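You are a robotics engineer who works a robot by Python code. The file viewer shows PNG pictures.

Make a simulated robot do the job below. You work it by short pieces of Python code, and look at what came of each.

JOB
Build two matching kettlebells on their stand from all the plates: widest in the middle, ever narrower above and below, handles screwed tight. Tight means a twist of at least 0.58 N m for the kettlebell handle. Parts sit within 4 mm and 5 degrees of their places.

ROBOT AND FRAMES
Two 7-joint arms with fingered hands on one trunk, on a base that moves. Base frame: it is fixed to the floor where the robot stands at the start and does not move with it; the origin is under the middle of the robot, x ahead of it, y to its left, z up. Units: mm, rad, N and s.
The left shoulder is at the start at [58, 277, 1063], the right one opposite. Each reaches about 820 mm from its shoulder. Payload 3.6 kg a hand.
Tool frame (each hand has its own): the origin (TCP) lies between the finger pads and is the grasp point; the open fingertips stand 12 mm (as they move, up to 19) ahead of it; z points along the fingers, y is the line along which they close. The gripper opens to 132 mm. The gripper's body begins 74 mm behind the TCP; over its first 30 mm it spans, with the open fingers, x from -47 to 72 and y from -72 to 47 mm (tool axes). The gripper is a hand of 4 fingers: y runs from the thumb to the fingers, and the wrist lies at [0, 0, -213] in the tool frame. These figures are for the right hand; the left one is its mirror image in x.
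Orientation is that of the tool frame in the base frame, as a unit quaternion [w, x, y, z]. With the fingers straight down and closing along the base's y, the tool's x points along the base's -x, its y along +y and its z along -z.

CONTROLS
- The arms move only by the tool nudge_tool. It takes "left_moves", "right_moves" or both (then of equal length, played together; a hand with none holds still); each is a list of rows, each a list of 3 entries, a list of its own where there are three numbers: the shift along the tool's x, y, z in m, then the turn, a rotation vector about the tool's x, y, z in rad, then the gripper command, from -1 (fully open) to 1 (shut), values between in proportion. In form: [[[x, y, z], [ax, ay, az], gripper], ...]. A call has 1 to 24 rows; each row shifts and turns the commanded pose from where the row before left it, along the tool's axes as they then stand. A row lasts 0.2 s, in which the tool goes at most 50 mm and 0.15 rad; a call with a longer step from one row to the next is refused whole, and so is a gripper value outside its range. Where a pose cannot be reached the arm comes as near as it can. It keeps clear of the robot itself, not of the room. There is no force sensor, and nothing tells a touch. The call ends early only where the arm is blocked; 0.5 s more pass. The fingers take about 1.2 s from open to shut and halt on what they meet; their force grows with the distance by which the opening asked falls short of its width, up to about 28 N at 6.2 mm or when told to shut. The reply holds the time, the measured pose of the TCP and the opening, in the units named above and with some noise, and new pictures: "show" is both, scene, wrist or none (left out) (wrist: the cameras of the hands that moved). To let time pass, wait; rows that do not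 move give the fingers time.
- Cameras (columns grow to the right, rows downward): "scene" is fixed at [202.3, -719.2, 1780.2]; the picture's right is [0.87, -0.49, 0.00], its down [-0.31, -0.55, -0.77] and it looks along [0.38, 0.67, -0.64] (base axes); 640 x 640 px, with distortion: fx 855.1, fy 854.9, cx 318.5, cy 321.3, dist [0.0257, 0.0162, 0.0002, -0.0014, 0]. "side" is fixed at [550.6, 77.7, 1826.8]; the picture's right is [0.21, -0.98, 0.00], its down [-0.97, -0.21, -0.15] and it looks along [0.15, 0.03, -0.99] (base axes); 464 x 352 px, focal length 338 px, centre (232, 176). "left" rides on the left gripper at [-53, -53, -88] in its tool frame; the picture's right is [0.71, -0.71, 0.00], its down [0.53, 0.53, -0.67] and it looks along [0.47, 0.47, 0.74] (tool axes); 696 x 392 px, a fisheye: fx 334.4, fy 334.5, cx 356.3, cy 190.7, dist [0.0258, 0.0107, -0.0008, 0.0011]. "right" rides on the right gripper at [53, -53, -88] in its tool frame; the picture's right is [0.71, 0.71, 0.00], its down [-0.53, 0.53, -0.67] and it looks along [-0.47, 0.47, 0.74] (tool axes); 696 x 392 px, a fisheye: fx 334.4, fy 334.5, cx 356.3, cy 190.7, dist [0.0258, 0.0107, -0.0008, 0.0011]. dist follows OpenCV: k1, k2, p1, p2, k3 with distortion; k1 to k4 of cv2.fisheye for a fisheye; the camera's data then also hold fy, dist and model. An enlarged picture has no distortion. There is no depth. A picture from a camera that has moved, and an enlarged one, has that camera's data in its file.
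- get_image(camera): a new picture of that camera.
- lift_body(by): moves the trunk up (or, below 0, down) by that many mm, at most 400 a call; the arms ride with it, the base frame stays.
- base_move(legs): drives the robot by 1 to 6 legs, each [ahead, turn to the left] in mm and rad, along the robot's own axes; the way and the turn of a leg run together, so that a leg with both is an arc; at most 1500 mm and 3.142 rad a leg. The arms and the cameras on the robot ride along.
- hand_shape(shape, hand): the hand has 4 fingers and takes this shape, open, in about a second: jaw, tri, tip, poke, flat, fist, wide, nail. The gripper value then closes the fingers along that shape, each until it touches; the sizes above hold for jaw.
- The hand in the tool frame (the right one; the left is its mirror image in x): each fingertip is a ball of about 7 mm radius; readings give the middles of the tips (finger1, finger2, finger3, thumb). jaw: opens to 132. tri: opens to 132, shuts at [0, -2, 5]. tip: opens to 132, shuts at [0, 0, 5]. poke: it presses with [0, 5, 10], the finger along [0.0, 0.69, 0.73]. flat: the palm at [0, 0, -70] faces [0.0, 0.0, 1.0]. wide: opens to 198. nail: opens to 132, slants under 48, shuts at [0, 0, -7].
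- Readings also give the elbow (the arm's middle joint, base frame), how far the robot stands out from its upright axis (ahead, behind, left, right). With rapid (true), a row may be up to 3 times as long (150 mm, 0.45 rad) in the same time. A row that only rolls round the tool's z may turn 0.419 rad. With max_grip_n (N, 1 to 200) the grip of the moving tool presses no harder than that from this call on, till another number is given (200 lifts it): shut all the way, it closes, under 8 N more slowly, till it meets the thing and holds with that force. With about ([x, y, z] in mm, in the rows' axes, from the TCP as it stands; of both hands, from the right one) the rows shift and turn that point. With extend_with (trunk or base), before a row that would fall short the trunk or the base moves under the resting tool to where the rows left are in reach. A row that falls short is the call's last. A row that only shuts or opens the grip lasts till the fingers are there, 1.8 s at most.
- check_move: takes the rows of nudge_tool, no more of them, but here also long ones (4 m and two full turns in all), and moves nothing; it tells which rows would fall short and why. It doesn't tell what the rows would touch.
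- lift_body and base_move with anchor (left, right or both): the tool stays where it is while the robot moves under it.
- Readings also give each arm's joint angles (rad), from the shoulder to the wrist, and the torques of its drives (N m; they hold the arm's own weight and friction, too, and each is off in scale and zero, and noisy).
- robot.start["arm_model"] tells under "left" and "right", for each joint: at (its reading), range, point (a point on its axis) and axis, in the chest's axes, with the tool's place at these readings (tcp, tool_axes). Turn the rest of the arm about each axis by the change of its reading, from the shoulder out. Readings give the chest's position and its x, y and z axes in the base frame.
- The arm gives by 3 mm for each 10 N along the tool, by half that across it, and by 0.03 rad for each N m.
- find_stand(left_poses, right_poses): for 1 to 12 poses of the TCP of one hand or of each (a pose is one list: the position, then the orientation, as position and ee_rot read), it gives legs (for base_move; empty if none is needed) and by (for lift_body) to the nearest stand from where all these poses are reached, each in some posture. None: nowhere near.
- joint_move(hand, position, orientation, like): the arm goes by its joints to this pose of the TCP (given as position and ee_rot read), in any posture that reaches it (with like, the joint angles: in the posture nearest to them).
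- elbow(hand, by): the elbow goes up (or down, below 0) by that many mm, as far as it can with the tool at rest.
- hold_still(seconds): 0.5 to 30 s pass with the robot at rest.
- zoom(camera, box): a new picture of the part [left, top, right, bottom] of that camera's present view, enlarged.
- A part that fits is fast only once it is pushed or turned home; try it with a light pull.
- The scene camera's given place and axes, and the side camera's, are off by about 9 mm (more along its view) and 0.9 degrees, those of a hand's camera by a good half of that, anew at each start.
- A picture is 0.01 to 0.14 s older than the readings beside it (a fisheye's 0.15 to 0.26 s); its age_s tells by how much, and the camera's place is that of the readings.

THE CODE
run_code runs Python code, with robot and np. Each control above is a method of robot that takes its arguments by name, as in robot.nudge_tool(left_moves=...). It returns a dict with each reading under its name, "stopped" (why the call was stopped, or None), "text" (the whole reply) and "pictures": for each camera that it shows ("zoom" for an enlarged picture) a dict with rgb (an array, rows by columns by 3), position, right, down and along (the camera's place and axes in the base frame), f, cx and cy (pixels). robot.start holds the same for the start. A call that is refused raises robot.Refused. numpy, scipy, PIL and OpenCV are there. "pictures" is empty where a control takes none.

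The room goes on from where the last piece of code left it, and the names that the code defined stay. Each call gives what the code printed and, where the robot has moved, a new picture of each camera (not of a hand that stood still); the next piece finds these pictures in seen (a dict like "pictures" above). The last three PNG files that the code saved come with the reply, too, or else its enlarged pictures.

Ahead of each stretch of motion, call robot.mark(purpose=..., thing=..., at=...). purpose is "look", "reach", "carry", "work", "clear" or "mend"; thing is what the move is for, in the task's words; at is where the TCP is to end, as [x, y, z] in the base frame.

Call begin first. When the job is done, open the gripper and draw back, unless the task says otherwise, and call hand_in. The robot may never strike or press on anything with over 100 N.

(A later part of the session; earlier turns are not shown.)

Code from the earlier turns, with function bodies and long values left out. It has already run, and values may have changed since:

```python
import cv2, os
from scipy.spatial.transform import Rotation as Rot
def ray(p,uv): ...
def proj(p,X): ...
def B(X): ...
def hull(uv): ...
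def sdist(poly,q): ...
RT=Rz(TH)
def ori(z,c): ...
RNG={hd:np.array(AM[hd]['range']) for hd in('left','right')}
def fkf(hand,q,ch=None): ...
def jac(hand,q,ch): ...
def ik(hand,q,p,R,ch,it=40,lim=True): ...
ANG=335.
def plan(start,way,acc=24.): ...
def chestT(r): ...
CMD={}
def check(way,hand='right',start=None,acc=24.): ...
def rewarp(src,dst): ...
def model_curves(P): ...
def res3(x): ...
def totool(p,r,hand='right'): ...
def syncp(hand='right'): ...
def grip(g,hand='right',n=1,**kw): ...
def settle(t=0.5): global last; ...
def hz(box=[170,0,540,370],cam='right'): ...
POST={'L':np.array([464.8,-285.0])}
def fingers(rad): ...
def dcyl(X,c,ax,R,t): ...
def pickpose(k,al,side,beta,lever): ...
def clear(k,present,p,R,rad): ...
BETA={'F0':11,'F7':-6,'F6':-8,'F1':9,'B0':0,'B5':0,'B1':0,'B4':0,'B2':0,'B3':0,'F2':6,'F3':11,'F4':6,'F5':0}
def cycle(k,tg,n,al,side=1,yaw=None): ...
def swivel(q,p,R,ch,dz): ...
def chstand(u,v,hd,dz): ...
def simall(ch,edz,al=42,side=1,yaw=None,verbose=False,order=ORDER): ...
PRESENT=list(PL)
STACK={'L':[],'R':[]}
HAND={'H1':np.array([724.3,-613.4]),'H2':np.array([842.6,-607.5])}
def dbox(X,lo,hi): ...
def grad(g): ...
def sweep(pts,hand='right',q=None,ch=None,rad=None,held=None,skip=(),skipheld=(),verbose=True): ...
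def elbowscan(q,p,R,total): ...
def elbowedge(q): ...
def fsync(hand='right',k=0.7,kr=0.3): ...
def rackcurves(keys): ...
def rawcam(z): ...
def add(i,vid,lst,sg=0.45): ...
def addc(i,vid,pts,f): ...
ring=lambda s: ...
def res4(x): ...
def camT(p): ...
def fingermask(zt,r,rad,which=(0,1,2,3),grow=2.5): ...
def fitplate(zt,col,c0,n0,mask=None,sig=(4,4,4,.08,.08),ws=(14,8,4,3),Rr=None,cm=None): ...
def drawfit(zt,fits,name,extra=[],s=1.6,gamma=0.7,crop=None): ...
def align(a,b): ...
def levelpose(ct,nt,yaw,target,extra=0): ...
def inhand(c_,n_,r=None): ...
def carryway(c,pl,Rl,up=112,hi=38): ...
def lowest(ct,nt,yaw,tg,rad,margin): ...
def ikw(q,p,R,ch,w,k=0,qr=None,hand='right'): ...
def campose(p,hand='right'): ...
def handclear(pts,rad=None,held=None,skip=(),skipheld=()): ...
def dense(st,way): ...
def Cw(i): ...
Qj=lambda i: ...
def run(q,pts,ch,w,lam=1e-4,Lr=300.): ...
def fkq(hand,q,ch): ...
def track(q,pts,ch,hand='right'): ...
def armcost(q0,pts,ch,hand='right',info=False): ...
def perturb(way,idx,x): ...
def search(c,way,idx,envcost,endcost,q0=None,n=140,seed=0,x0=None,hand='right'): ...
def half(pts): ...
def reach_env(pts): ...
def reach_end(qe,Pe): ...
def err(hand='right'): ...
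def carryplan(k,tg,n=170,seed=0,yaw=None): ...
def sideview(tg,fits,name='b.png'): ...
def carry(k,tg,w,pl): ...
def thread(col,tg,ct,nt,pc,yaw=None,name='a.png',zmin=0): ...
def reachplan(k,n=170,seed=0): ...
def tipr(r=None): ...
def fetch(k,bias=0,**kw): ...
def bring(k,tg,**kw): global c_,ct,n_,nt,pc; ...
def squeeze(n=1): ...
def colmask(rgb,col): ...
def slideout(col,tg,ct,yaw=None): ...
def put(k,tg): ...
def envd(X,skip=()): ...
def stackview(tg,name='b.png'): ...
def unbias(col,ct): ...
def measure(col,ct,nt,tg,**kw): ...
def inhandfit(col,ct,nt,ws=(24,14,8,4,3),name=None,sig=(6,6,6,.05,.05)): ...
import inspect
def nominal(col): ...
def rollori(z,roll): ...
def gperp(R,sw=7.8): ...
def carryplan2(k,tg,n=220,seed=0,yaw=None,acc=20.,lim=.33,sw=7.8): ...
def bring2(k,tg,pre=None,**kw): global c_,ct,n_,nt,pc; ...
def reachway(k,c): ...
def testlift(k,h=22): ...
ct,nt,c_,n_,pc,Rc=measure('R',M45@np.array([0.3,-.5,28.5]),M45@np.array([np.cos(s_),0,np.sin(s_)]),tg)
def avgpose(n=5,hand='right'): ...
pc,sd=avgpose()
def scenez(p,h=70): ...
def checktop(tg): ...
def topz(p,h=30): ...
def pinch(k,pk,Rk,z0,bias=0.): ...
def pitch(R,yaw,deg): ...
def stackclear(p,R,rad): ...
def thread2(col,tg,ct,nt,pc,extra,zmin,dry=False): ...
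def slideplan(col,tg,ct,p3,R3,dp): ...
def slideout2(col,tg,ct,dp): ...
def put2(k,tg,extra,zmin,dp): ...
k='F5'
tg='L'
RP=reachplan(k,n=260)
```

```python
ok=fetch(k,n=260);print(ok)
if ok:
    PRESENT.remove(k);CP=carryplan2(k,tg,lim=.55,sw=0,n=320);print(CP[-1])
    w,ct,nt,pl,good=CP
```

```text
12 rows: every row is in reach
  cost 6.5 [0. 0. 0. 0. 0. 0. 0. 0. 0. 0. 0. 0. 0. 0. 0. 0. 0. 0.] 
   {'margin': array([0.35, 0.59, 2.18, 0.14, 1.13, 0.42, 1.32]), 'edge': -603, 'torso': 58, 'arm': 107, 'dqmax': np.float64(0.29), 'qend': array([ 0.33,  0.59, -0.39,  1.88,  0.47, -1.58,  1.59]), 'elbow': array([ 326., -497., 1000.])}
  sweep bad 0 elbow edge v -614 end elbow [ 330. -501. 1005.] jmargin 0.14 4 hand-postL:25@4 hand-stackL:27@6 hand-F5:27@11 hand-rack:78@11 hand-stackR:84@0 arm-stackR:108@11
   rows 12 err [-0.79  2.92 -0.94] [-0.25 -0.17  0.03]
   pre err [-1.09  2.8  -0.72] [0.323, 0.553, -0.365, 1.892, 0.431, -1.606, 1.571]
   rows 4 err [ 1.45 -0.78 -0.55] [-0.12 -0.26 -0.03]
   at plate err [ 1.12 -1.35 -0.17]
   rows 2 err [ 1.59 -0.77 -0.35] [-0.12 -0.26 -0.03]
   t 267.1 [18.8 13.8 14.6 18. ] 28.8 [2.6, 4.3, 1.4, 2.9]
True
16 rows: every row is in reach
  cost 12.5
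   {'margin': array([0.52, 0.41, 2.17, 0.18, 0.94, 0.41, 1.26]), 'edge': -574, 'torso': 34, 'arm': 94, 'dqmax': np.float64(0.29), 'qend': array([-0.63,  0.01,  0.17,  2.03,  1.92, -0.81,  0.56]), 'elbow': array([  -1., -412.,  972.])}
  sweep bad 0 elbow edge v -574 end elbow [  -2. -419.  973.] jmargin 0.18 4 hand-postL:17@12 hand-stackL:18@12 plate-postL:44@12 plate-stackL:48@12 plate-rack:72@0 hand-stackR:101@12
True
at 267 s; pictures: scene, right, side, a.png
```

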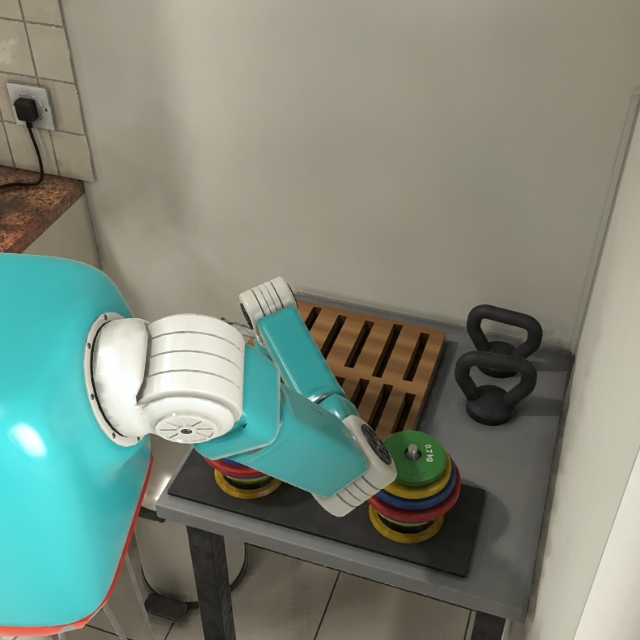

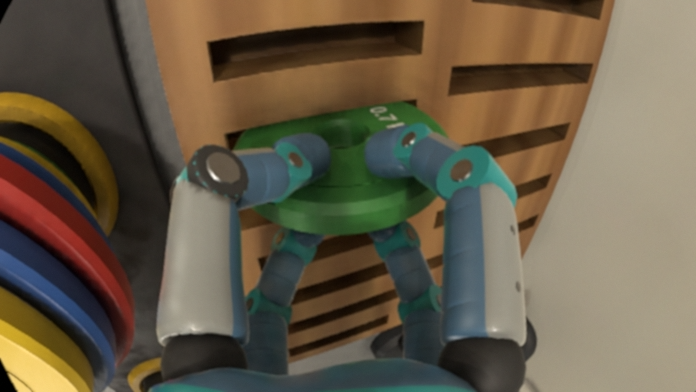

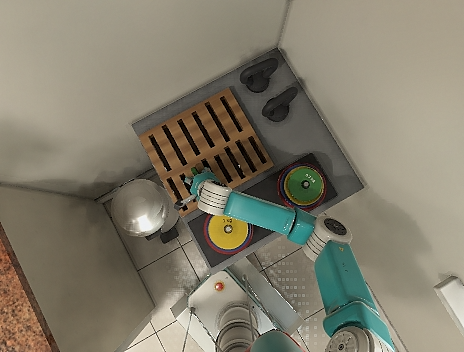

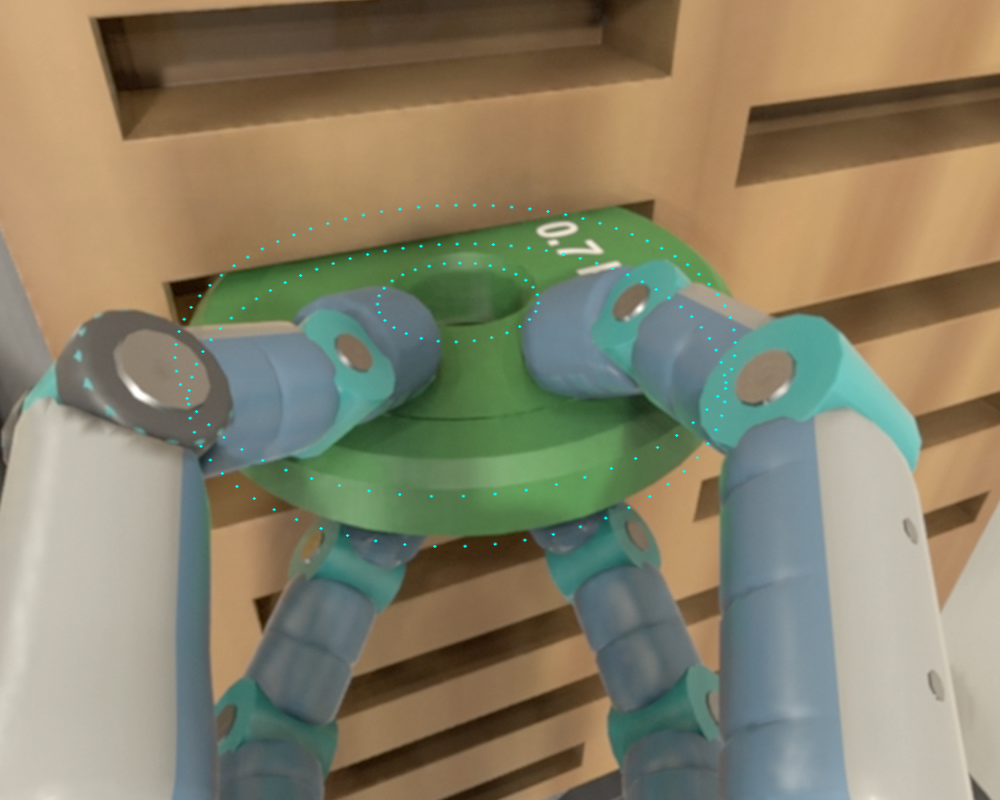

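```python
print(bring2(k,tg,pre=CP))
w=thread2('G',tg,ct,nt,pc,-11,886,dry=True);w2=slideplan('G',tg,ct,w[-1]['p'],w[-1]['R'],-4)
print(armcost(np.array(last['right_joint angles']),plan(CMD['right'],w)+plan(w[-1],w2),chestT(last),info=True))
```

```text
rows 16 err [ 2.14  0.29 -1.9 ] [-0.44  0.19 -0.04]
  tips [17.5 13.8 14.6 17.4] 28.7 [-0.627, 0.005, 0.176, 2.026, 1.908, -0.812, 0.567]
  plate [ 465.01 -279.79  913.27] normal [-1.55 -1.1 ] in hand [ 0.22 -5.91 31.43] [-0.19  0.25] (197, 0.46, array([0.2, 0.2, 0.2]), array([0.2, 0.2])) cam err [ 3.29  0.64 -1.63]
True
  release at 888.0 clear 4.251053372057935
   slide [ 8. 18. 28.] [np.float64(1.0), np.float64(-2.0), np.float64(-5.0)] open clear 0.9327993380446049
{'margin': array([0.36, 0.42, 2.4 , 0.32, 0.99, 1.22, 1.97]), 'edge': -529, 'torso': 36, 'arm': 108, 'dqmax': np.float64(0.06), 'qend': array([-0.79,  0.2 ,  0.16,  2.19,  1.65, -0.69,  0.91]), 'elbow': array([ -38., -469., 1010.])}
at 271 s; pictures: scene, right, side, a.png, b.png
```

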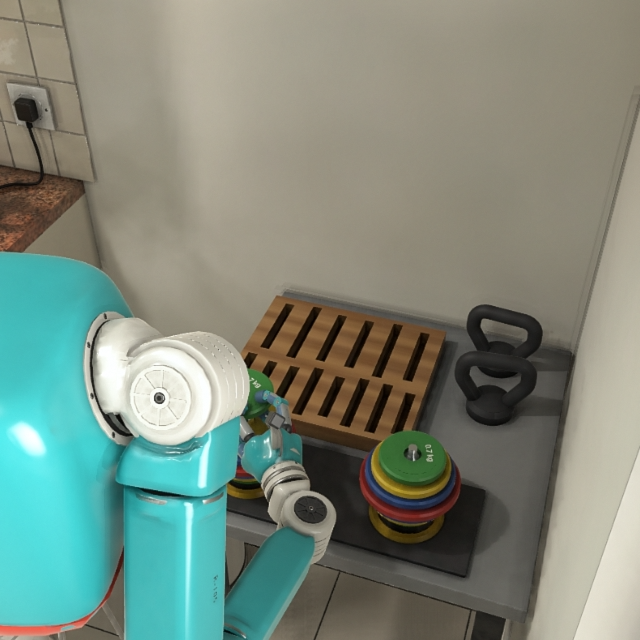

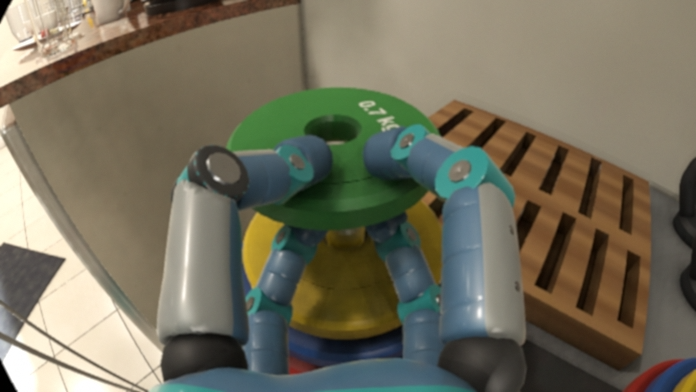

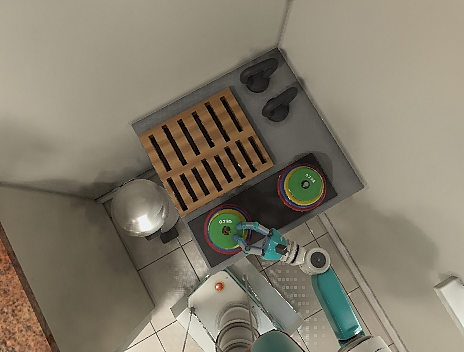

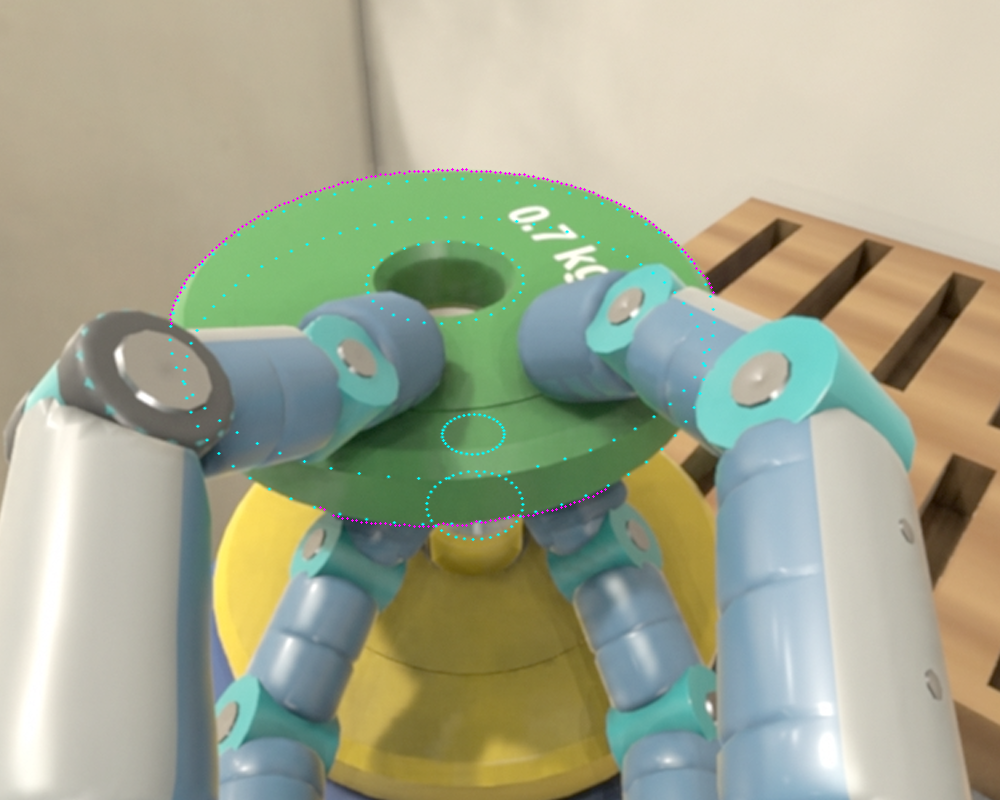

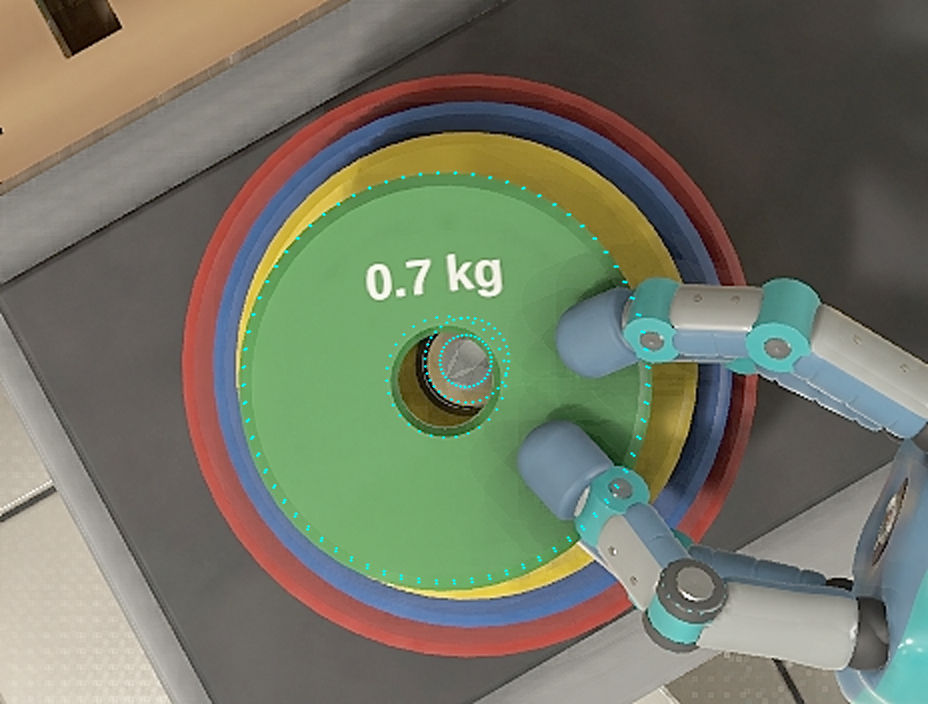

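```python
print(put2(k,tg,-11,886,-4),STACK)
```

```text
release at 888.0 clear 4.251053372057935
   {'margin': array([0.5 , 0.42, 2.4 , 0.39, 0.99, 1.22, 2.07]), 'edge': -509, 'torso': 36, 'arm': 106, 'dqmax': np.float64(0.06), 'qend': array([-0.65,  0.15,  0.1 ,  2.12,  1.58, -0.65,  0.93]), 'elbow': array([  -0., -453.,  979.])}
   rows 7 err [-0.66 -0.17 -0.86] [-0.11 -0.02 -0.1 ]
   down err [-0.71  0.1  -0.29] [17.5 13.8 14.6 17.4]
   slide [ 8. 18. 28.] [np.float64(1.0), np.float64(-1.0), np.float64(-5.0)] open clear 0.78701546302152
   rows 6 err [-3.08 -1.19  0.29] [ 0.15 -0.16 -0.17]
  out True [-0.805, 0.199, 0.161, 2.19, 1.679, -0.691, 0.885] [ -38. -469. 1012.]
True {'L': ['G', 'Y', 'B', 'R', 'B', 'Y', 'G'], 'R': ['G', 'Y', 'B', 'R', 'B', 'Y', 'G']}
at 275 s; pictures: scene, right, side, a.png, b.png
```

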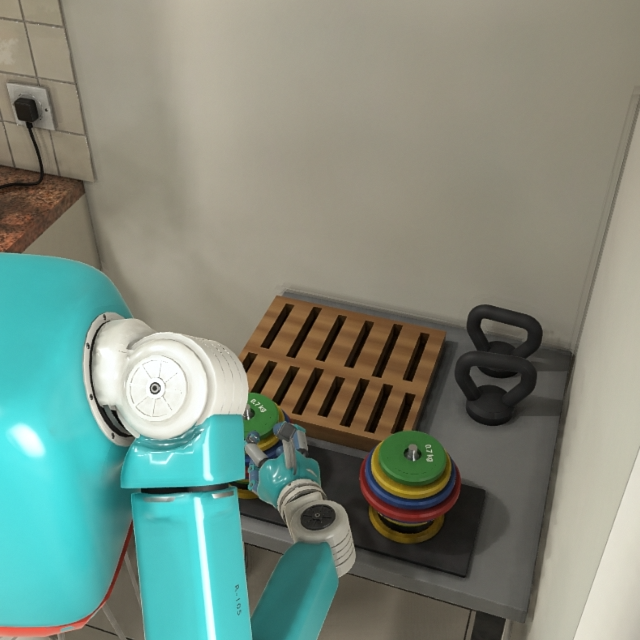

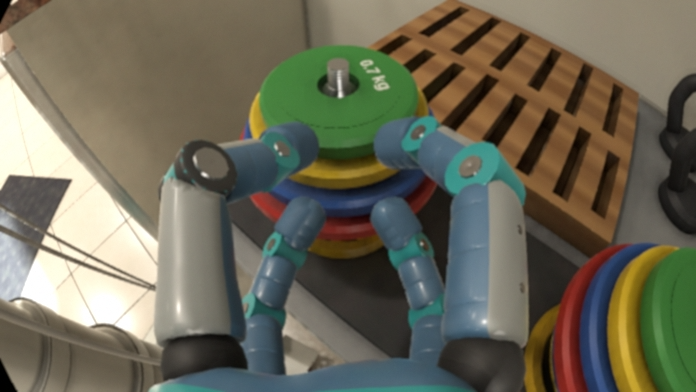

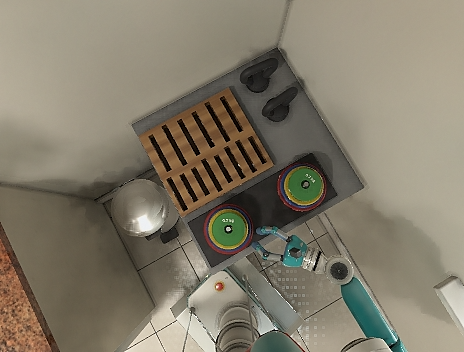

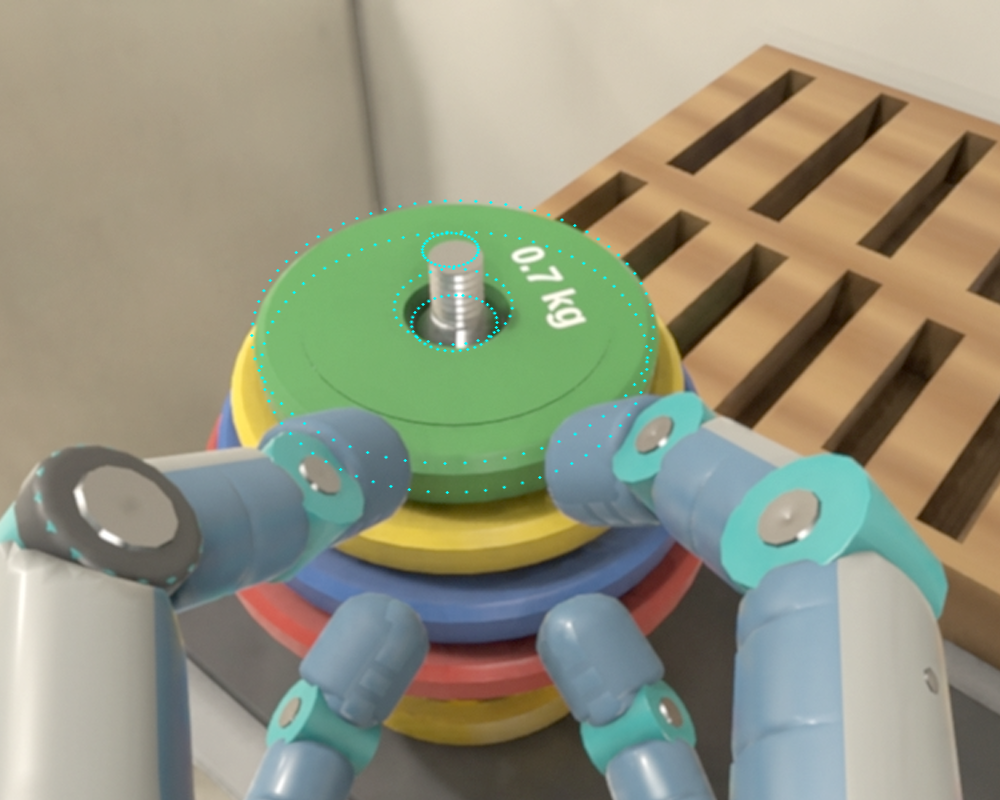

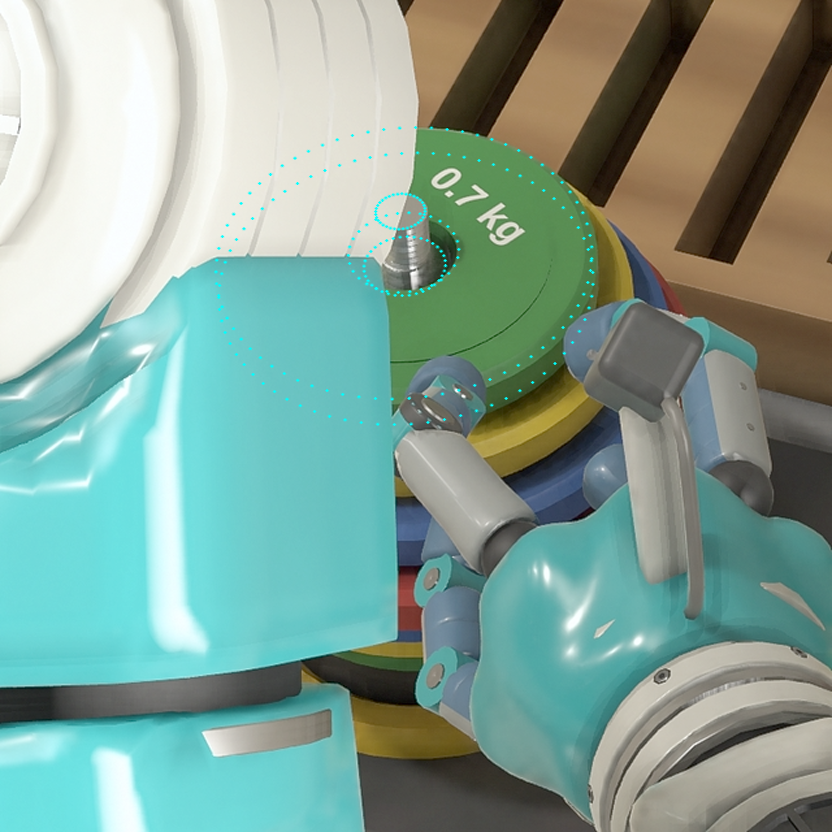

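```python
print(HAND)
ZS=scenez(np.array([783,-610,800.]),75);ZT=topz(np.array([783,-610,810.]),42)
save=globals().get('save');
from PIL import Image
Image.fromarray((255*(ZS['rgb']/255.)**.6).astype(np.uint8)).save('a.png');Image.fromarray(cv2.resize((255*(ZT['rgb']/255.)**.6).astype(np.uint8),None,fx=2,fy=2,interpolation=cv2.INTER_CUBIC)).save('b.png')
```

```text
{'H1': array([ 724.3, -613.4]), 'H2': array([ 842.6, -607.5])}
at 275 s; pictures: a.png, b.png
```

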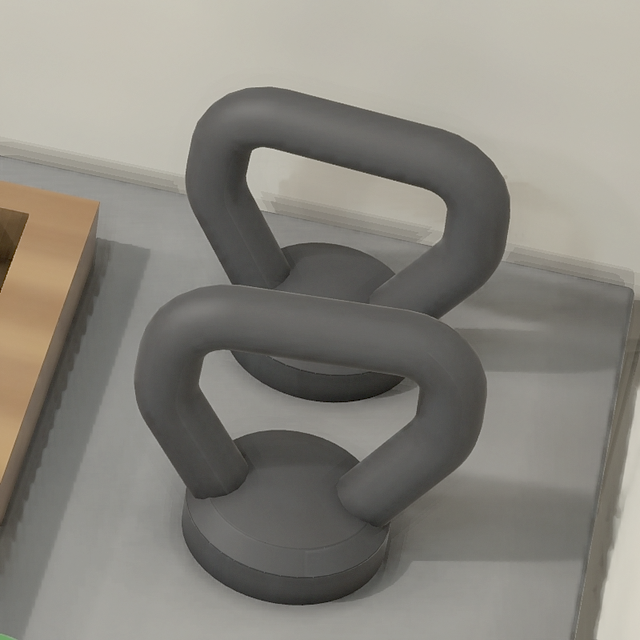

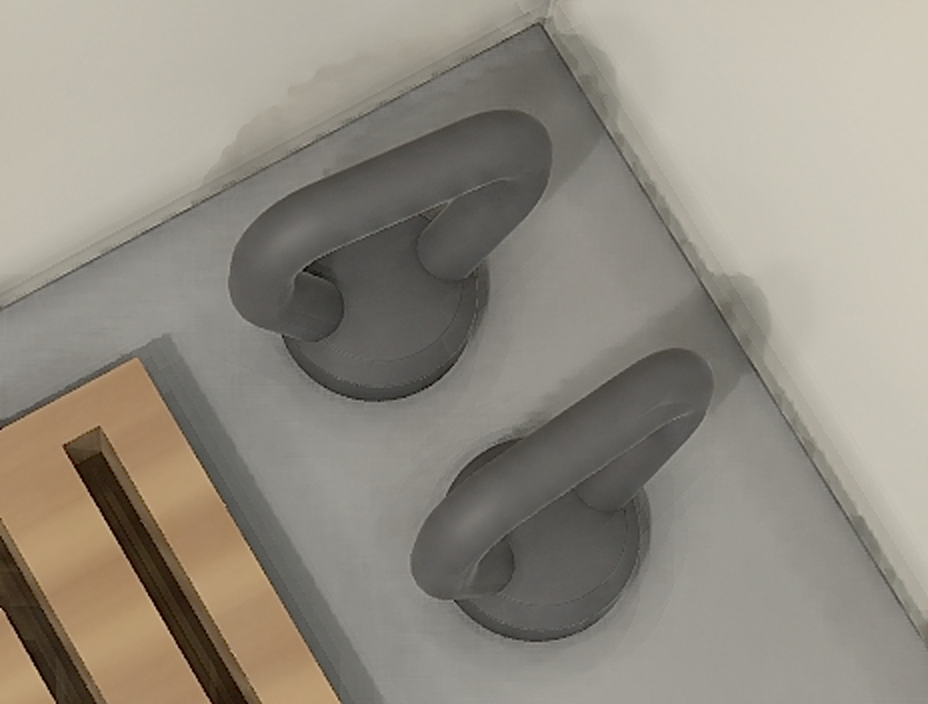

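```python
from scipy.optimize import least_squares
from scipy.ndimage import gaussian_filter,map_coordinates
def hline(sh):
    y0,z0,y1,z1,y2,zb,rc,r=sh[:8]
    a=np.linspace(0,np.pi/2,6);half_=np.array([[y0,z0],[y1,z1]]+[[y2-rc+rc*np.cos(t),zb-rc+rc*np.sin(t)] for t in a])
    return np.vstack([half_*[-1,1],half_[::-1]])
def hworld(sh,c,yaw,R=None):
    L=hline(sh);R=Rot.from_euler('z',yaw).as_matrix() if R is None else R;return np.array(c)+np.c_[0*L[:,0],L[:,0],L[:,1]]@R.T
def cappts(sh,c,R=None):
    rc_,h1,r2,h2=sh[8:12];a=np.linspace(0,2*np.pi,64,endpoint=False);P=np.vstack([np.c_[rr*np.cos(a),rr*np.sin(a),0*a+h] for rr,h in((rc_,0),(rc_,h1),(r2,h2))]);return np.array(c)+(P if R is None else P@R.T)
def rays(zt,E):
    d=np.c_[(E[:,0]-zt['cx'])/zt['f'],(E[:,1]-zt['cy'])/zt['f'],np.ones(len(E))]@np.array([zt['right'],zt['down'],zt['along']]);return d/np.linalg.norm(d,axis=1)[:,None]
def raychain(o,D,L):
    A=L[:-1]-o;Bv=L[1:]-L[:-1];Ap=A[None]-(D@A.T)[...,None]*D[:,None];Bp=Bv[None]-(D@Bv.T)[...,None]*D[:,None]
    t=np.clip(-(Ap*Bp).sum(2)/np.maximum((Bp*Bp).sum(2),1e-9),0,1);return np.linalg.norm(Ap+t[...,None]*Bp,axis=2).min(1)
def hdist(zt,E,D,sh,c,yaw,R=None):
    dep=(np.array(c)-zt['position'])@zt['along']
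    return np.minimum(raychain(np.array(zt['position']),D,hworld(sh,c,yaw,R))-sh[7],sdist(hull(proj(zt,cappts(sh,c,R))),E)*dep/zt['f'])
def darkedges(zt,thr,sig=1.):
    g=gaussian_filter(zt['rgb'].astype(float).max(2),sig);cs,_=cv2.findContours((cv2.resize(g,None,fx=3,fy=3,interpolation=cv2.INTER_LINEAR)<thr).astype(np.uint8),cv2.RETR_LIST,cv2.CHAIN_APPROX_NONE)
    E=np.vstack([c[::9,0] for c in cs if len(c)>100]).astype(float);return (E+.5)/3-.5
for z in(ZS,ZT): g=z['rgb'].max(2);print(np.histogram(g,bins=np.arange(0,220,10))[0])
print(sdist(np.array([[0,0],[10,0],[10,10],[0,10.]])[::1],np.array([[5,5.],[15,5]])),sdist(hull(np.array([[0,0],[10,0],[10,10],[0,10.]])),np.array([[5,5.],[15,5]])))
```

```text
[  202  2595 14389 39058 35395 29242 33589 22372 10915 23049 42044 20716 12662 13776 14987 47842 39891  3572  3113   191     0]
[  223  1882  2827  7134 13848  9342  5986  5156  8279 18001 18132 10853  8268  6858  8028  9632 12962 12228  3689     0     0]
[-5.  5.] [-5.  5.]
at 275 s; pictures: none, as the robot has not moved
```

```python
VW=[(ZS,darkedges(ZS,72)),(ZT,darkedges(ZT,72))]
VW=[(z,E[(E[:,0]>3)&(E[:,1]>3)&(E[:,0]<z['rgb'].shape[1]-4)&(E[:,1]<z['rgb'].shape[0]-4)]) for z,E in VW];VW=[(z,E,rays(z,E)) for z,E in VW]
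sh0=np.array([26,22,50,65,53,106,18,12,40,15,34,22.])
x0=np.r_[724.3,-613.4,.12,842.6,-607.5,-.08,sh0]
def res(x,VW=VW):
    sh=x[6:];return np.concatenate([np.minimum(hdist(z,E,D,sh,np.r_[x[0:2],742.5],x[2]),hdist(z,E,D,sh,np.r_[x[3:5],742.5],x[5])) for z,E,D in VW]+[(x[6:]-sh0)/12])
x=x0
for fs in(3,1,.5): s=least_squares(res,x,loss='cauchy',f_scale=fs,x_scale=np.r_[1,1,.02,1,1,.02,np.ones(12)]);x=s.x
print(x[:2],np.degrees(x[2]),x[3:5],np.degrees(x[5]),x[6:],np.median(abs(s.fun)))
HX=x.copy()
def hcurves(sh,c,yaw,zt,R=None):
    L=hworld(sh,c,yaw,R);P=np.vstack([np.linspace(a,b,max(2,int(np.linalg.norm(b-a)/3))) for a,b in zip(L,L[1:])]);t=np.gradient(P,axis=0);n=np.cross(t,P-zt['position']);n/=np.linalg.norm(n,axis=1)[:,None]+1e-9
    return [P+n*sh[7],P-n*sh[7],cappts(sh,c,R)]
for (z,E,D),nm,sc in zip(VW,('a.png','b.png'),(1.4,2)):
    drawfit(z,[],nm,hcurves(x[6:],np.r_[x[0:2],742.5],x[2],z)+hcurves(x[6:],np.r_[x[3:5],742.5],x[5],z),sc,.6);im=np.array(Image.open(nm))
    for e in E: cv2.circle(im,(int((e[0]+.5)*sc),int((e[1]+.5)*sc)),1,(255,0,255),-1)
    Image.fromarray(im).save(nm)
```

```text
[ 726.97 -615.29] -12.073193602106105 [ 844.47 -608.84] 1.557046517176935 [   41.19    81.66  2765.81 -5171.05   -55.5     89.52  -234.3      3.44    45.22     8.31    32.02    20.65] 2.1436162538388643
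at 275 s; pictures: a.png, b.png
```

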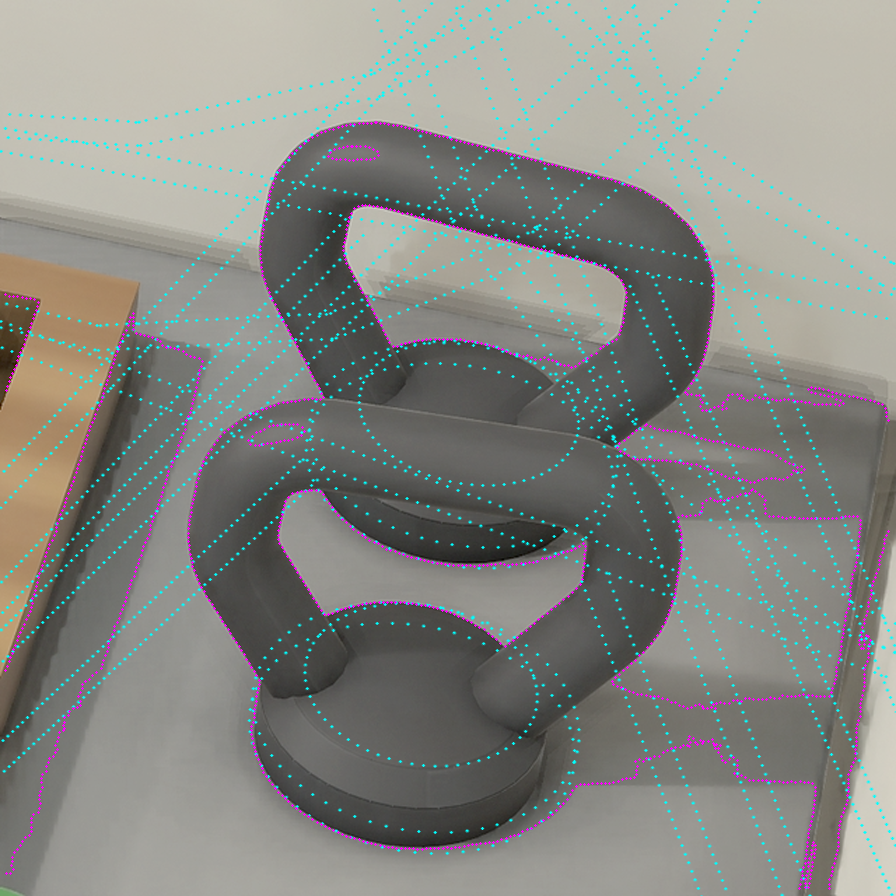

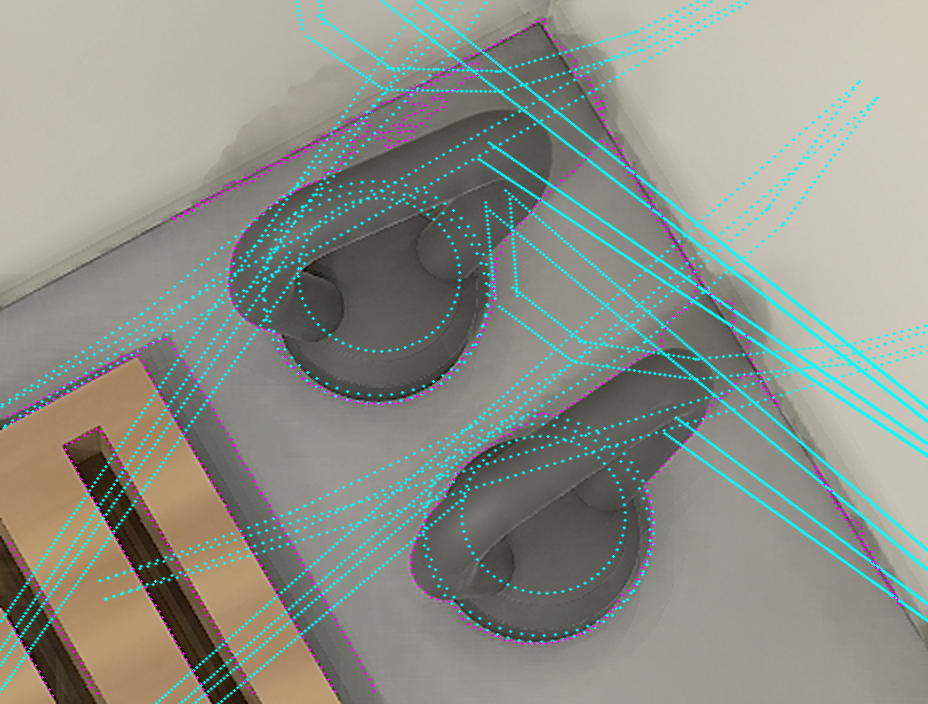

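```python
def outline(zt,hs,sh):
    "visible silhouette samples and outward normals (px) for handles hs=[(c,yaw,R)]"
    Q=[];N=[]
    for c,yaw,R in hs:
        L=hworld(sh,c,yaw,R);P=np.vstack([np.linspace(a,b,max(2,int(np.linalg.norm(b-a)/2.5)),endpoint=False) for a,b in zip(L,L[1:]) if np.linalg.norm(b-a)>.1]);t=np.gradient(P,axis=0);n=np.cross(t,P-zt['position']);n/=np.linalg.norm(n,axis=1)[:,None]+1e-9
        for sg in(-1,1):
            q=proj(zt,P+sg*n*sh[7]);d=q-proj(zt,P);Q.append(q);N.append(d/np.linalg.norm(d,axis=1)[:,None])
        h=hull(proj(zt,cappts(sh,c,R)));e=np.roll(h,-1,0)-h;Q.append(h+e/2);N.append(np.c_[e[:,1],-e[:,0]]/np.linalg.norm(e,axis=1)[:,None])
    Q=np.vstack(Q);N=np.vstack(N);D=rays(zt,Q);d=np.min([hdist(zt,Q,D,sh,c,yaw,R) for c,yaw,R in hs],0);ok=d>-.7;return Q[ok],N[ok]
def gradedges(zt,Q,N,w,mask=None,ming=.02):
    g=np.log(gaussian_filter(zt['rgb'].astype(float).mean(2),.8)+8);ts=np.arange(-w-1,w+1.01,.25);S=Q[:,None]+N[:,None]*ts[None,:,None];V=map_coordinates(g,[S[...,1],S[...,0]],order=1,mode='nearest');G=V[:,8:]-V[:,:-8]
    i=G.argmax(1);E=Q+N*ts[4:-4][i][:,None];hh,ww=g.shape;ok=(G.max(1)>ming)&(i>0)&(i<G.shape[1]-1)&(E[:,0]>2)&(E[:,1]>2)&(E[:,0]<ww-3)&(E[:,1]<hh-3);E=E[ok]
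    return E if mask is None else E[mask[E[:,1].astype(int),E[:,0].astype(int)]==0]
def tri2(za,a,zb,b):
    A=np.zeros((3,3));B_=np.zeros(3)
    for z,q in((za,a),(zb,b)):
        d=ray(z,q);M=np.eye(3)-np.outer(d,d);A+=M;B_+=M@z['position']
    return np.linalg.solve(A,B_)
cn=[tri2(ZS,a,ZT,np.array(b)/2) for a,b in(((185,325),(455,535)),((445,355),(680,385)),((228,125),(275,255)),((468,182),(515,150)))];print(np.round(cn))
yw=lambda a,b:np.arctan2(-(a-b)[0],(a-b)[1])
x=np.r_[724.3,-613.4,yw(cn[0],cn[1]),842.6,-607.5,yw(cn[2],cn[3]),sh0];hs_=lambda x:[(np.r_[x[0:2],742.5],x[2],None),(np.r_[x[3:5],742.5],x[5],None)]
for w in(14,10,6,4,3):
    VW=[]
    for z in(ZS,ZT):
        E=gradedges(z,*outline(z,hs_(x),x[6:]),w if z is ZS else w*.65);VW.append((z,E,rays(z,E)))
    f=lambda x:np.concatenate([np.min([hdist(z,E,D,x[6:],*h) for h in hs_(x)],0) for z,E,D in VW]+[(x[6:]-sh0)/12])
    s=least_squares(f,x,loss='soft_l1',f_scale=.6,x_scale=np.r_[1,1,.02,1,1,.02,np.ones(12)]);x=s.x
print(x[:2],np.degrees(x[2]),x[3:5],np.degrees(x[5]),x[6:],np.median(abs(s.fun)));HX=x.copy()
for (z,E,D),nm,sc in zip(VW,('a.png','b.png'),(1.4,2)):
    drawfit(z,[],nm,hcurves(x[6:],np.r_[x[0:2],742.5],x[2],z)+hcurves(x[6:],np.r_[x[3:5],742.5],x[5],z),sc,.6);im=np.array(Image.open(nm))
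    for e in E: cv2.circle(im,(int((e[0]+.5)*sc),int((e[1]+.5)*sc)),1,(255,0,255),-1)
    Image.fromarray(im).save(nm)
```

```text
[[ 717. -562.  841.]
 [ 723. -658.  849.]
 [ 841. -556.  843.]
 [ 832. -653.  846.]]
[ 722.66 -611.85] 5.686154773703096 [ 840.31 -606.4 ] -5.164917827022164 [ 27.17  21.29  53.36  64.    52.78 106.81  22.1   12.07  39.76  13.71  33.02  22.98] 0.11416430441609961
at 275 s; pictures: a.png, b.png
```

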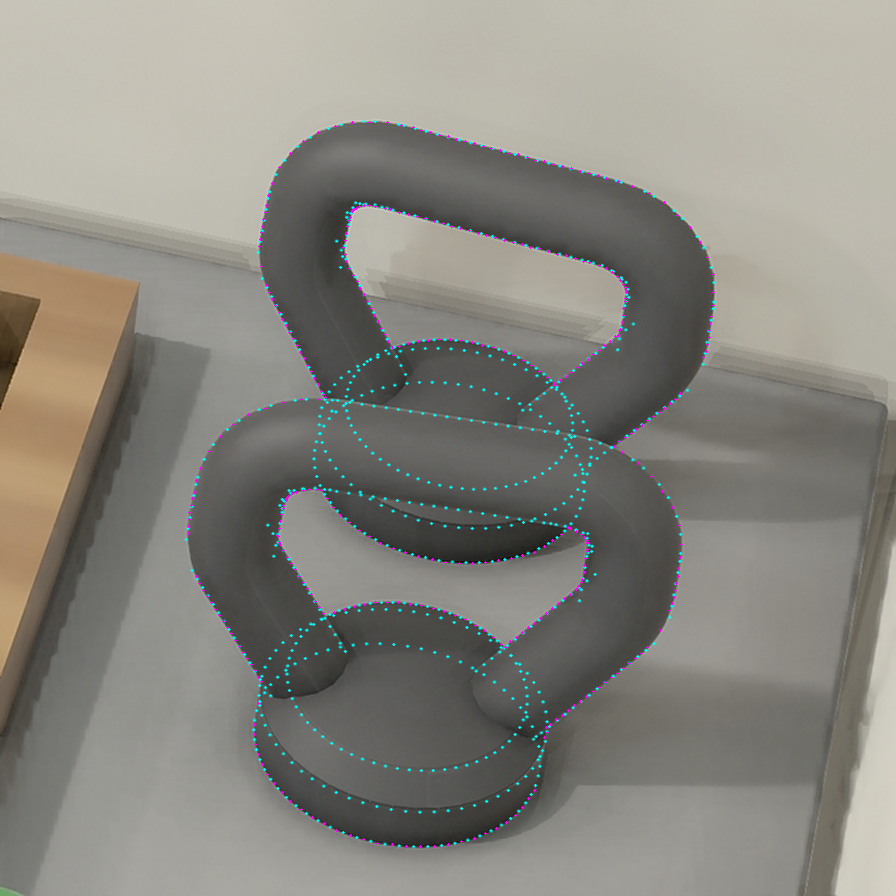

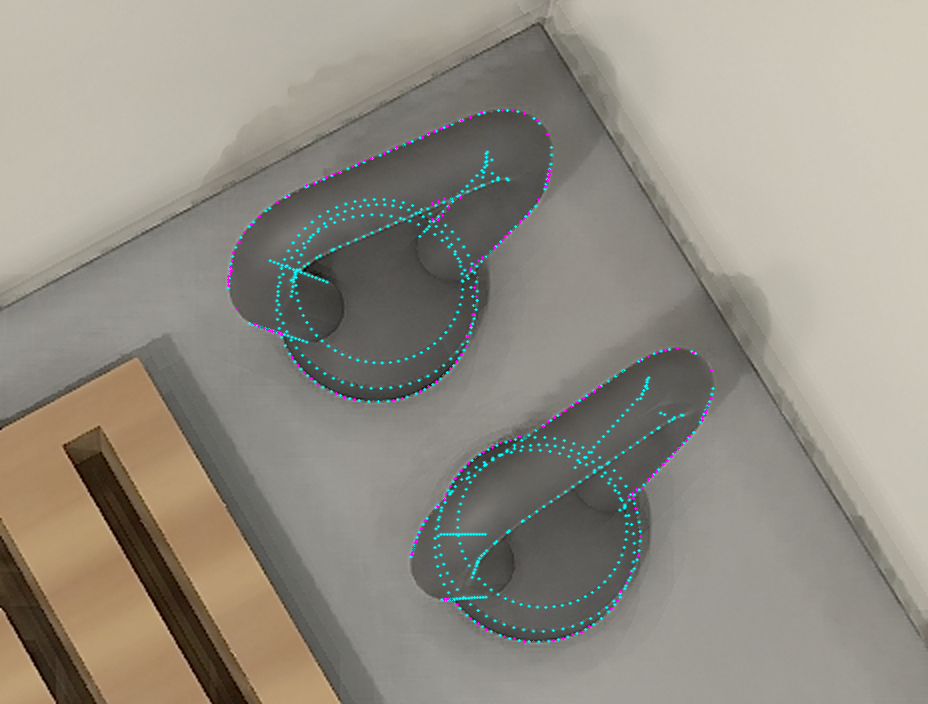

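```python
SH=HX[6:].copy();HP={'H1':dict(c=np.r_[HX[0:2],742.5],yaw=HX[2]),'H2':dict(c=np.r_[HX[3:5],742.5],yaw=HX[5])};ZB=SH[5]
print(RNG['right'].T,chestT(last),ANG)
```

```text
[[-1.15 -0.4  -2.57  0.03 -2.86 -2.01 -3.  ]
 [ 2.97  2.57  2.57  2.51  2.86  2.01  3.  ]] (array([  76.41, -106.34, 1237.6 ]), array([[ 0.97, -0.24,  0.01],
       [ 0.24,  0.97,  0.  ],
       [-0.01,  0.  ,  1.  ]])) 335.0
at 275 s; pictures: none, as the robot has not moved
```

```python
CH0=chestT(last);q_now=np.array(last['right_joint angles'])
def chz(dz): return (CH0[0]+[0,0,dz],CH0[1])
def qinfo(q,ch,hand='right'):
    tcp,Rt,P_,A_=fkf(hand,q,ch);lo,hi=RNG[hand].T;mg=np.minimum(q-lo,hi-q);edge=P_[3,1]-52*np.sqrt(1-A_[3,1]**2)-45*abs(A_[3,1])
    U=np.array([P_[1]+(P_[3]-P_[1])*t for t in(.55,.8,1)]+[P_[3]+(P_[5]-P_[3])*t for t in(.4,.8)]);Uc=(U-ch[0])@ch[1]
    tor=min(dbox(Uc,[-120,-195,-260],[120,195,100]).min(),(np.hypot(Uc[:,0],Uc[:,1])-110).min())-50
    return mg,edge,tor,P_[3]
def selfmotion(q,p,R,ch,hand='right',n=45,st=.08):
    out=[]
    for sg in(1,-1):
        qq=q.copy();prev=None;br=[]
        for _ in range(n):
            nv=np.linalg.svd(jac(hand,qq,ch)[3])[2][-1]
            if prev is None: nv=nv*np.sign(nv[1]+1e-9)*sg
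            elif nv@prev<0: nv=-nv
            prev=nv;qq,ok,_=ik(hand,qq+st*nv,p,R,ch,lim=False);br.append(qq.copy())
        out.append(br)
    return out[1][::-1]+[q]+out[0]
Rdown=ori([0,0,-1],[-1,0,0])
for t_ in 'LR':
  for dz in(-60,0,80,160):
    ch=chz(dz);p=np.r_[POST[t_],992];q,ok,_=ik('right',[0.3,1.1,-.5,2.2,.8,-1.7,0.],p,Rdown,ch,lim=False,it=100);good=[]
    for qq in selfmotion(q,p,Rdown,ch):
        mg,edge,tor,el=qinfo(qq,ch)
        if mg[:6].min()>.03 and edge>-722 and tor>5: good.append((qq,mg,edge,tor,el))
    print(t_,dz,ok,len(good),'j4',q[3].round(2))
    for qq,mg,edge,tor,el in good[::max(1,len(good)//4)]: print('    ',qq.round(2),mg[:6].min().round(2),round(edge),round(tor),el.round())
```

```text
L -60 True 38 j4 2.28
     [ 0.8   1.02 -0.53  2.29  1.49 -1.97  0.72] 0.04 -615 164 [ 418. -549. 1095.]
     [ 1.12  1.27 -0.97  2.31  1.61 -1.61  0.73] 0.21 -625 175 [ 418. -571. 1193.]
     [ 1.53  1.36 -1.48  2.32  1.68 -1.34  0.71] 0.2 -625 169 [ 413. -564. 1268.]
     [ 1.96  1.32 -2.    2.31  1.76 -1.08  0.66] 0.2 -605 153 [ 405. -538. 1335.]
     [ 2.32  1.13 -2.46  2.3   1.92 -0.78  0.56] 0.1 -552 126 [ 391. -484. 1403.]
L 0 True 39 j4 2.27
     [ 0.62  0.94 -0.55  2.28  1.27 -1.96  0.62] 0.05 -614 159 [ 394. -548. 1105.]
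     [ 0.94  1.2  -0.97  2.29  1.42 -1.59  0.71] 0.22 -624 174 [ 414. -571. 1205.]
     [ 1.34  1.29 -1.47  2.3   1.49 -1.29  0.75] 0.21 -623 170 [ 425. -561. 1286.]
     [ 1.76  1.25 -1.98  2.3   1.56 -1.02  0.76] 0.22 -598 154 [ 429. -530. 1356.]
     [ 2.12  1.06 -2.44  2.28  1.68 -0.68  0.73] 0.13 -535 122 [ 426. -468. 1427.]
L 80 True 40 j4 2.19
     [ 0.4   0.77 -0.52  2.19  0.95 -1.94  0.42] 0.06 -601 146 [ 345. -534. 1115.]
     [ 0.71  1.08 -0.96  2.2   1.17 -1.56  0.64] 0.31 -621 170 [ 396. -567. 1218.]
     [ 1.14  1.19 -1.5   2.21  1.27 -1.23  0.77] 0.3 -617 168 [ 432. -554. 1310.]
     [ 1.59  1.12 -2.05  2.21  1.34 -0.89  0.87] 0.31 -576 149 [ 455. -508. 1391.]
L 160 True 47 j4 2.04
     [ 0.15  0.43 -0.34  2.03  0.5  -1.96  0.02] 0.04 -543 104 [ 263. -475. 1119.]
     [ 0.38  0.83 -0.75  2.04  0.86 -1.65  0.41] 0.36 -610 152 [ 339. -547. 1201.]
     [ 0.8   1.05 -1.3   2.05  1.05 -1.28  0.67] 0.46 -613 164 [ 408. -554. 1300.]
     [ 1.27  1.04 -1.9   2.05  1.14 -0.92  0.88] 0.46 -579 152 [ 458. -510. 1388.]
     [ 1.67  0.79 -2.44  2.04  1.15 -0.51  1.16] 0.12 -480 117 [ 487. -416. 1462.]
R -60 True 0 j4 2.11
R 0 True 1 j4 2.1
     [-0.16  1.11  0.36  2.12  1.26 -1.95 -0.23] 0.06 -721 194 [ 220. -655. 1108.]
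R 80 True 22 j4 2.04
     [-0.16  0.83  0.31  2.05  0.93 -1.95 -0.42] 0.06 -679 168 [ 200. -610. 1114.]
     [-0.23  1.05  0.19  2.05  1.1  -1.74 -0.28] 0.27 -716 188 [ 201. -649. 1169.]
     [ 1.16  1.83 -1.84  2.09  1.49 -0.84 -0.05] 0.42 -720 201 [ 287. -654. 1400.]
     [ 1.43  1.82 -2.13  2.08  1.49 -0.8  -0.05] 0.43 -716 199 [ 292. -651. 1406.]
     [ 1.69  1.79 -2.43  2.07  1.5  -0.76 -0.05] 0.14 -711 196 [ 300. -645. 1416.]
R 160 True 44 j4 1.91
     [ 0.55 -0.17  1.32  1.94 -0.57 -1.91 -1.85] 0.1 -365 15 [ 315. -297. 1133.]
     [-0.18  0.67  0.25  1.91  0.72 -1.8  -0.57] 0.2 -645 148 [ 182. -578. 1160.]
     [-0.21  1.16 -0.13  1.91  1.07 -1.39 -0.24] 0.61 -721 194 [ 210. -657. 1269.]
     [ 1.02  1.63 -1.89  1.94  1.36 -0.65  0.06] 0.57 -709 201 [ 329. -642. 1437.]
at 275 s; pictures: none, as the robot has not moved
```

```python
def hgrasp(h,th,ph=0,kq=0,deep=0.):
    "th: tilt about the bar (wrist toward robot); ph: wrist leans to +v; kq: quarter turns of the camera (0: robot side)"
    Rz=Rot.from_euler('z',HP[h]['yaw']).as_matrix();t,f=np.radians([th,ph]);z=np.array([np.sin(t)*np.cos(f),-np.sin(f),-np.cos(t)*np.cos(f)]);c=np.array([-np.cos(t),0,-np.sin(t)])
    R=Rz@ori(z,c)@Rot.from_euler('z',kq*np.pi/2).as_matrix();return HP[h]['c']+[0,0,ZB]+R[:,2]*deep,R
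S_=fkf('right',q_now,CH0)[2][1];print('shoulder',S_,fkf('right',q_now,CH0)[2].round())
for h in('H1','H2'):
  for dz in(0,-60,-100,-140,-200,-260):
    print(h,dz,[(th,[int(np.linalg.norm(p-213*R[:,2]-S_-[0,0,dz])) for p,R in(hgrasp(h,th,ph) for ph in(0,10))]) for th in((5,10,15,20,25) if h=='H1' else (30,40,45,50,60))])
p,R=hgrasp('H2',0);print(robot.find_stand(right_poses=[list(B(p))+list(np.roll(Rot.from_matrix(RT@R).as_quat(),1))])['text'])
p,R=hgrasp('H1',0);print(robot.find_stand(right_poses=[list(B(p))+list(np.roll(Rot.from_matrix(RT@R).as_quat(),1))])['text'])
```

```text
shoulder [ 148.19 -377.86 1244.79] [[ 146. -310. 1239.]
 [ 148. -378. 1245.]
 [  85. -404. 1181.]
 [ -41. -470. 1013.]
 [  47. -480.  973.]
 [ 241. -479.  948.]
 [ 282. -445.  934.]]
H1 0 [(5, [631, 616]), (10, [616, 601]), (15, [602, 587]), (20, [590, 574]), (25, [578, 563])]
H1 -60 [(5, [616, 600]), (10, [601, 585]), (15, [586, 570]), (20, [573, 557]), (25, [560, 544])]
H1 -100 [(5, [609, 593]), (10, [594, 577]), (15, [579, 562]), (20, [565, 548]), (25, [551, 535])]
H1 -140 [(5, [605, 589]), (10, [589, 573]), (15, [574, 557]), (20, [559, 542]), (25, [545, 528])]
H1 -200 [(5, [604, 587]), (10, [588, 571]), (15, [572, 555]), (20, [556, 539]), (25, [542, 524])]
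H1 -260 [(5, [608, 591]), (10, [592, 575]), (15, [576, 559]), (20, [560, 543]), (25, [545, 527])]
H2 0 [(30, [660, 654]), (40, [639, 634]), (45, [632, 626]), (50, [626, 621]), (60, [622, 616])]
H2 -60 [(30, [643, 637]), (40, [620, 614]), (45, [611, 605]), (50, [604, 598]), (60, [596, 590])]
H2 -100 [(30, [635, 628]), (40, [610, 604]), (45, [600, 594]), (50, [592, 586]), (60, [582, 576])]
H2 -140 [(30, [629, 622]), (40, [603, 596]), (45, [592, 585]), (50, [583, 576]), (60, [570, 564])]
H2 -200 [(30, [625, 618]), (40, [597, 590]), (45, [584, 577]), (50, [574, 567]), (60, [557, 551])]
H2 -260 [(30, [627, 620]), (40, [596, 589]), (45, [583, 576]), (50, [571, 563]), (60, [551, 544])]
legs: [[0.0, -1.571], [225.0, 0.0], [0.0, 1.833]]
by: -200.0
legs: [[0.0, -1.571], [225.0, 0.0], [0.0, 1.833]]
by: -100.0
at 275 s; pictures: scene, side
```

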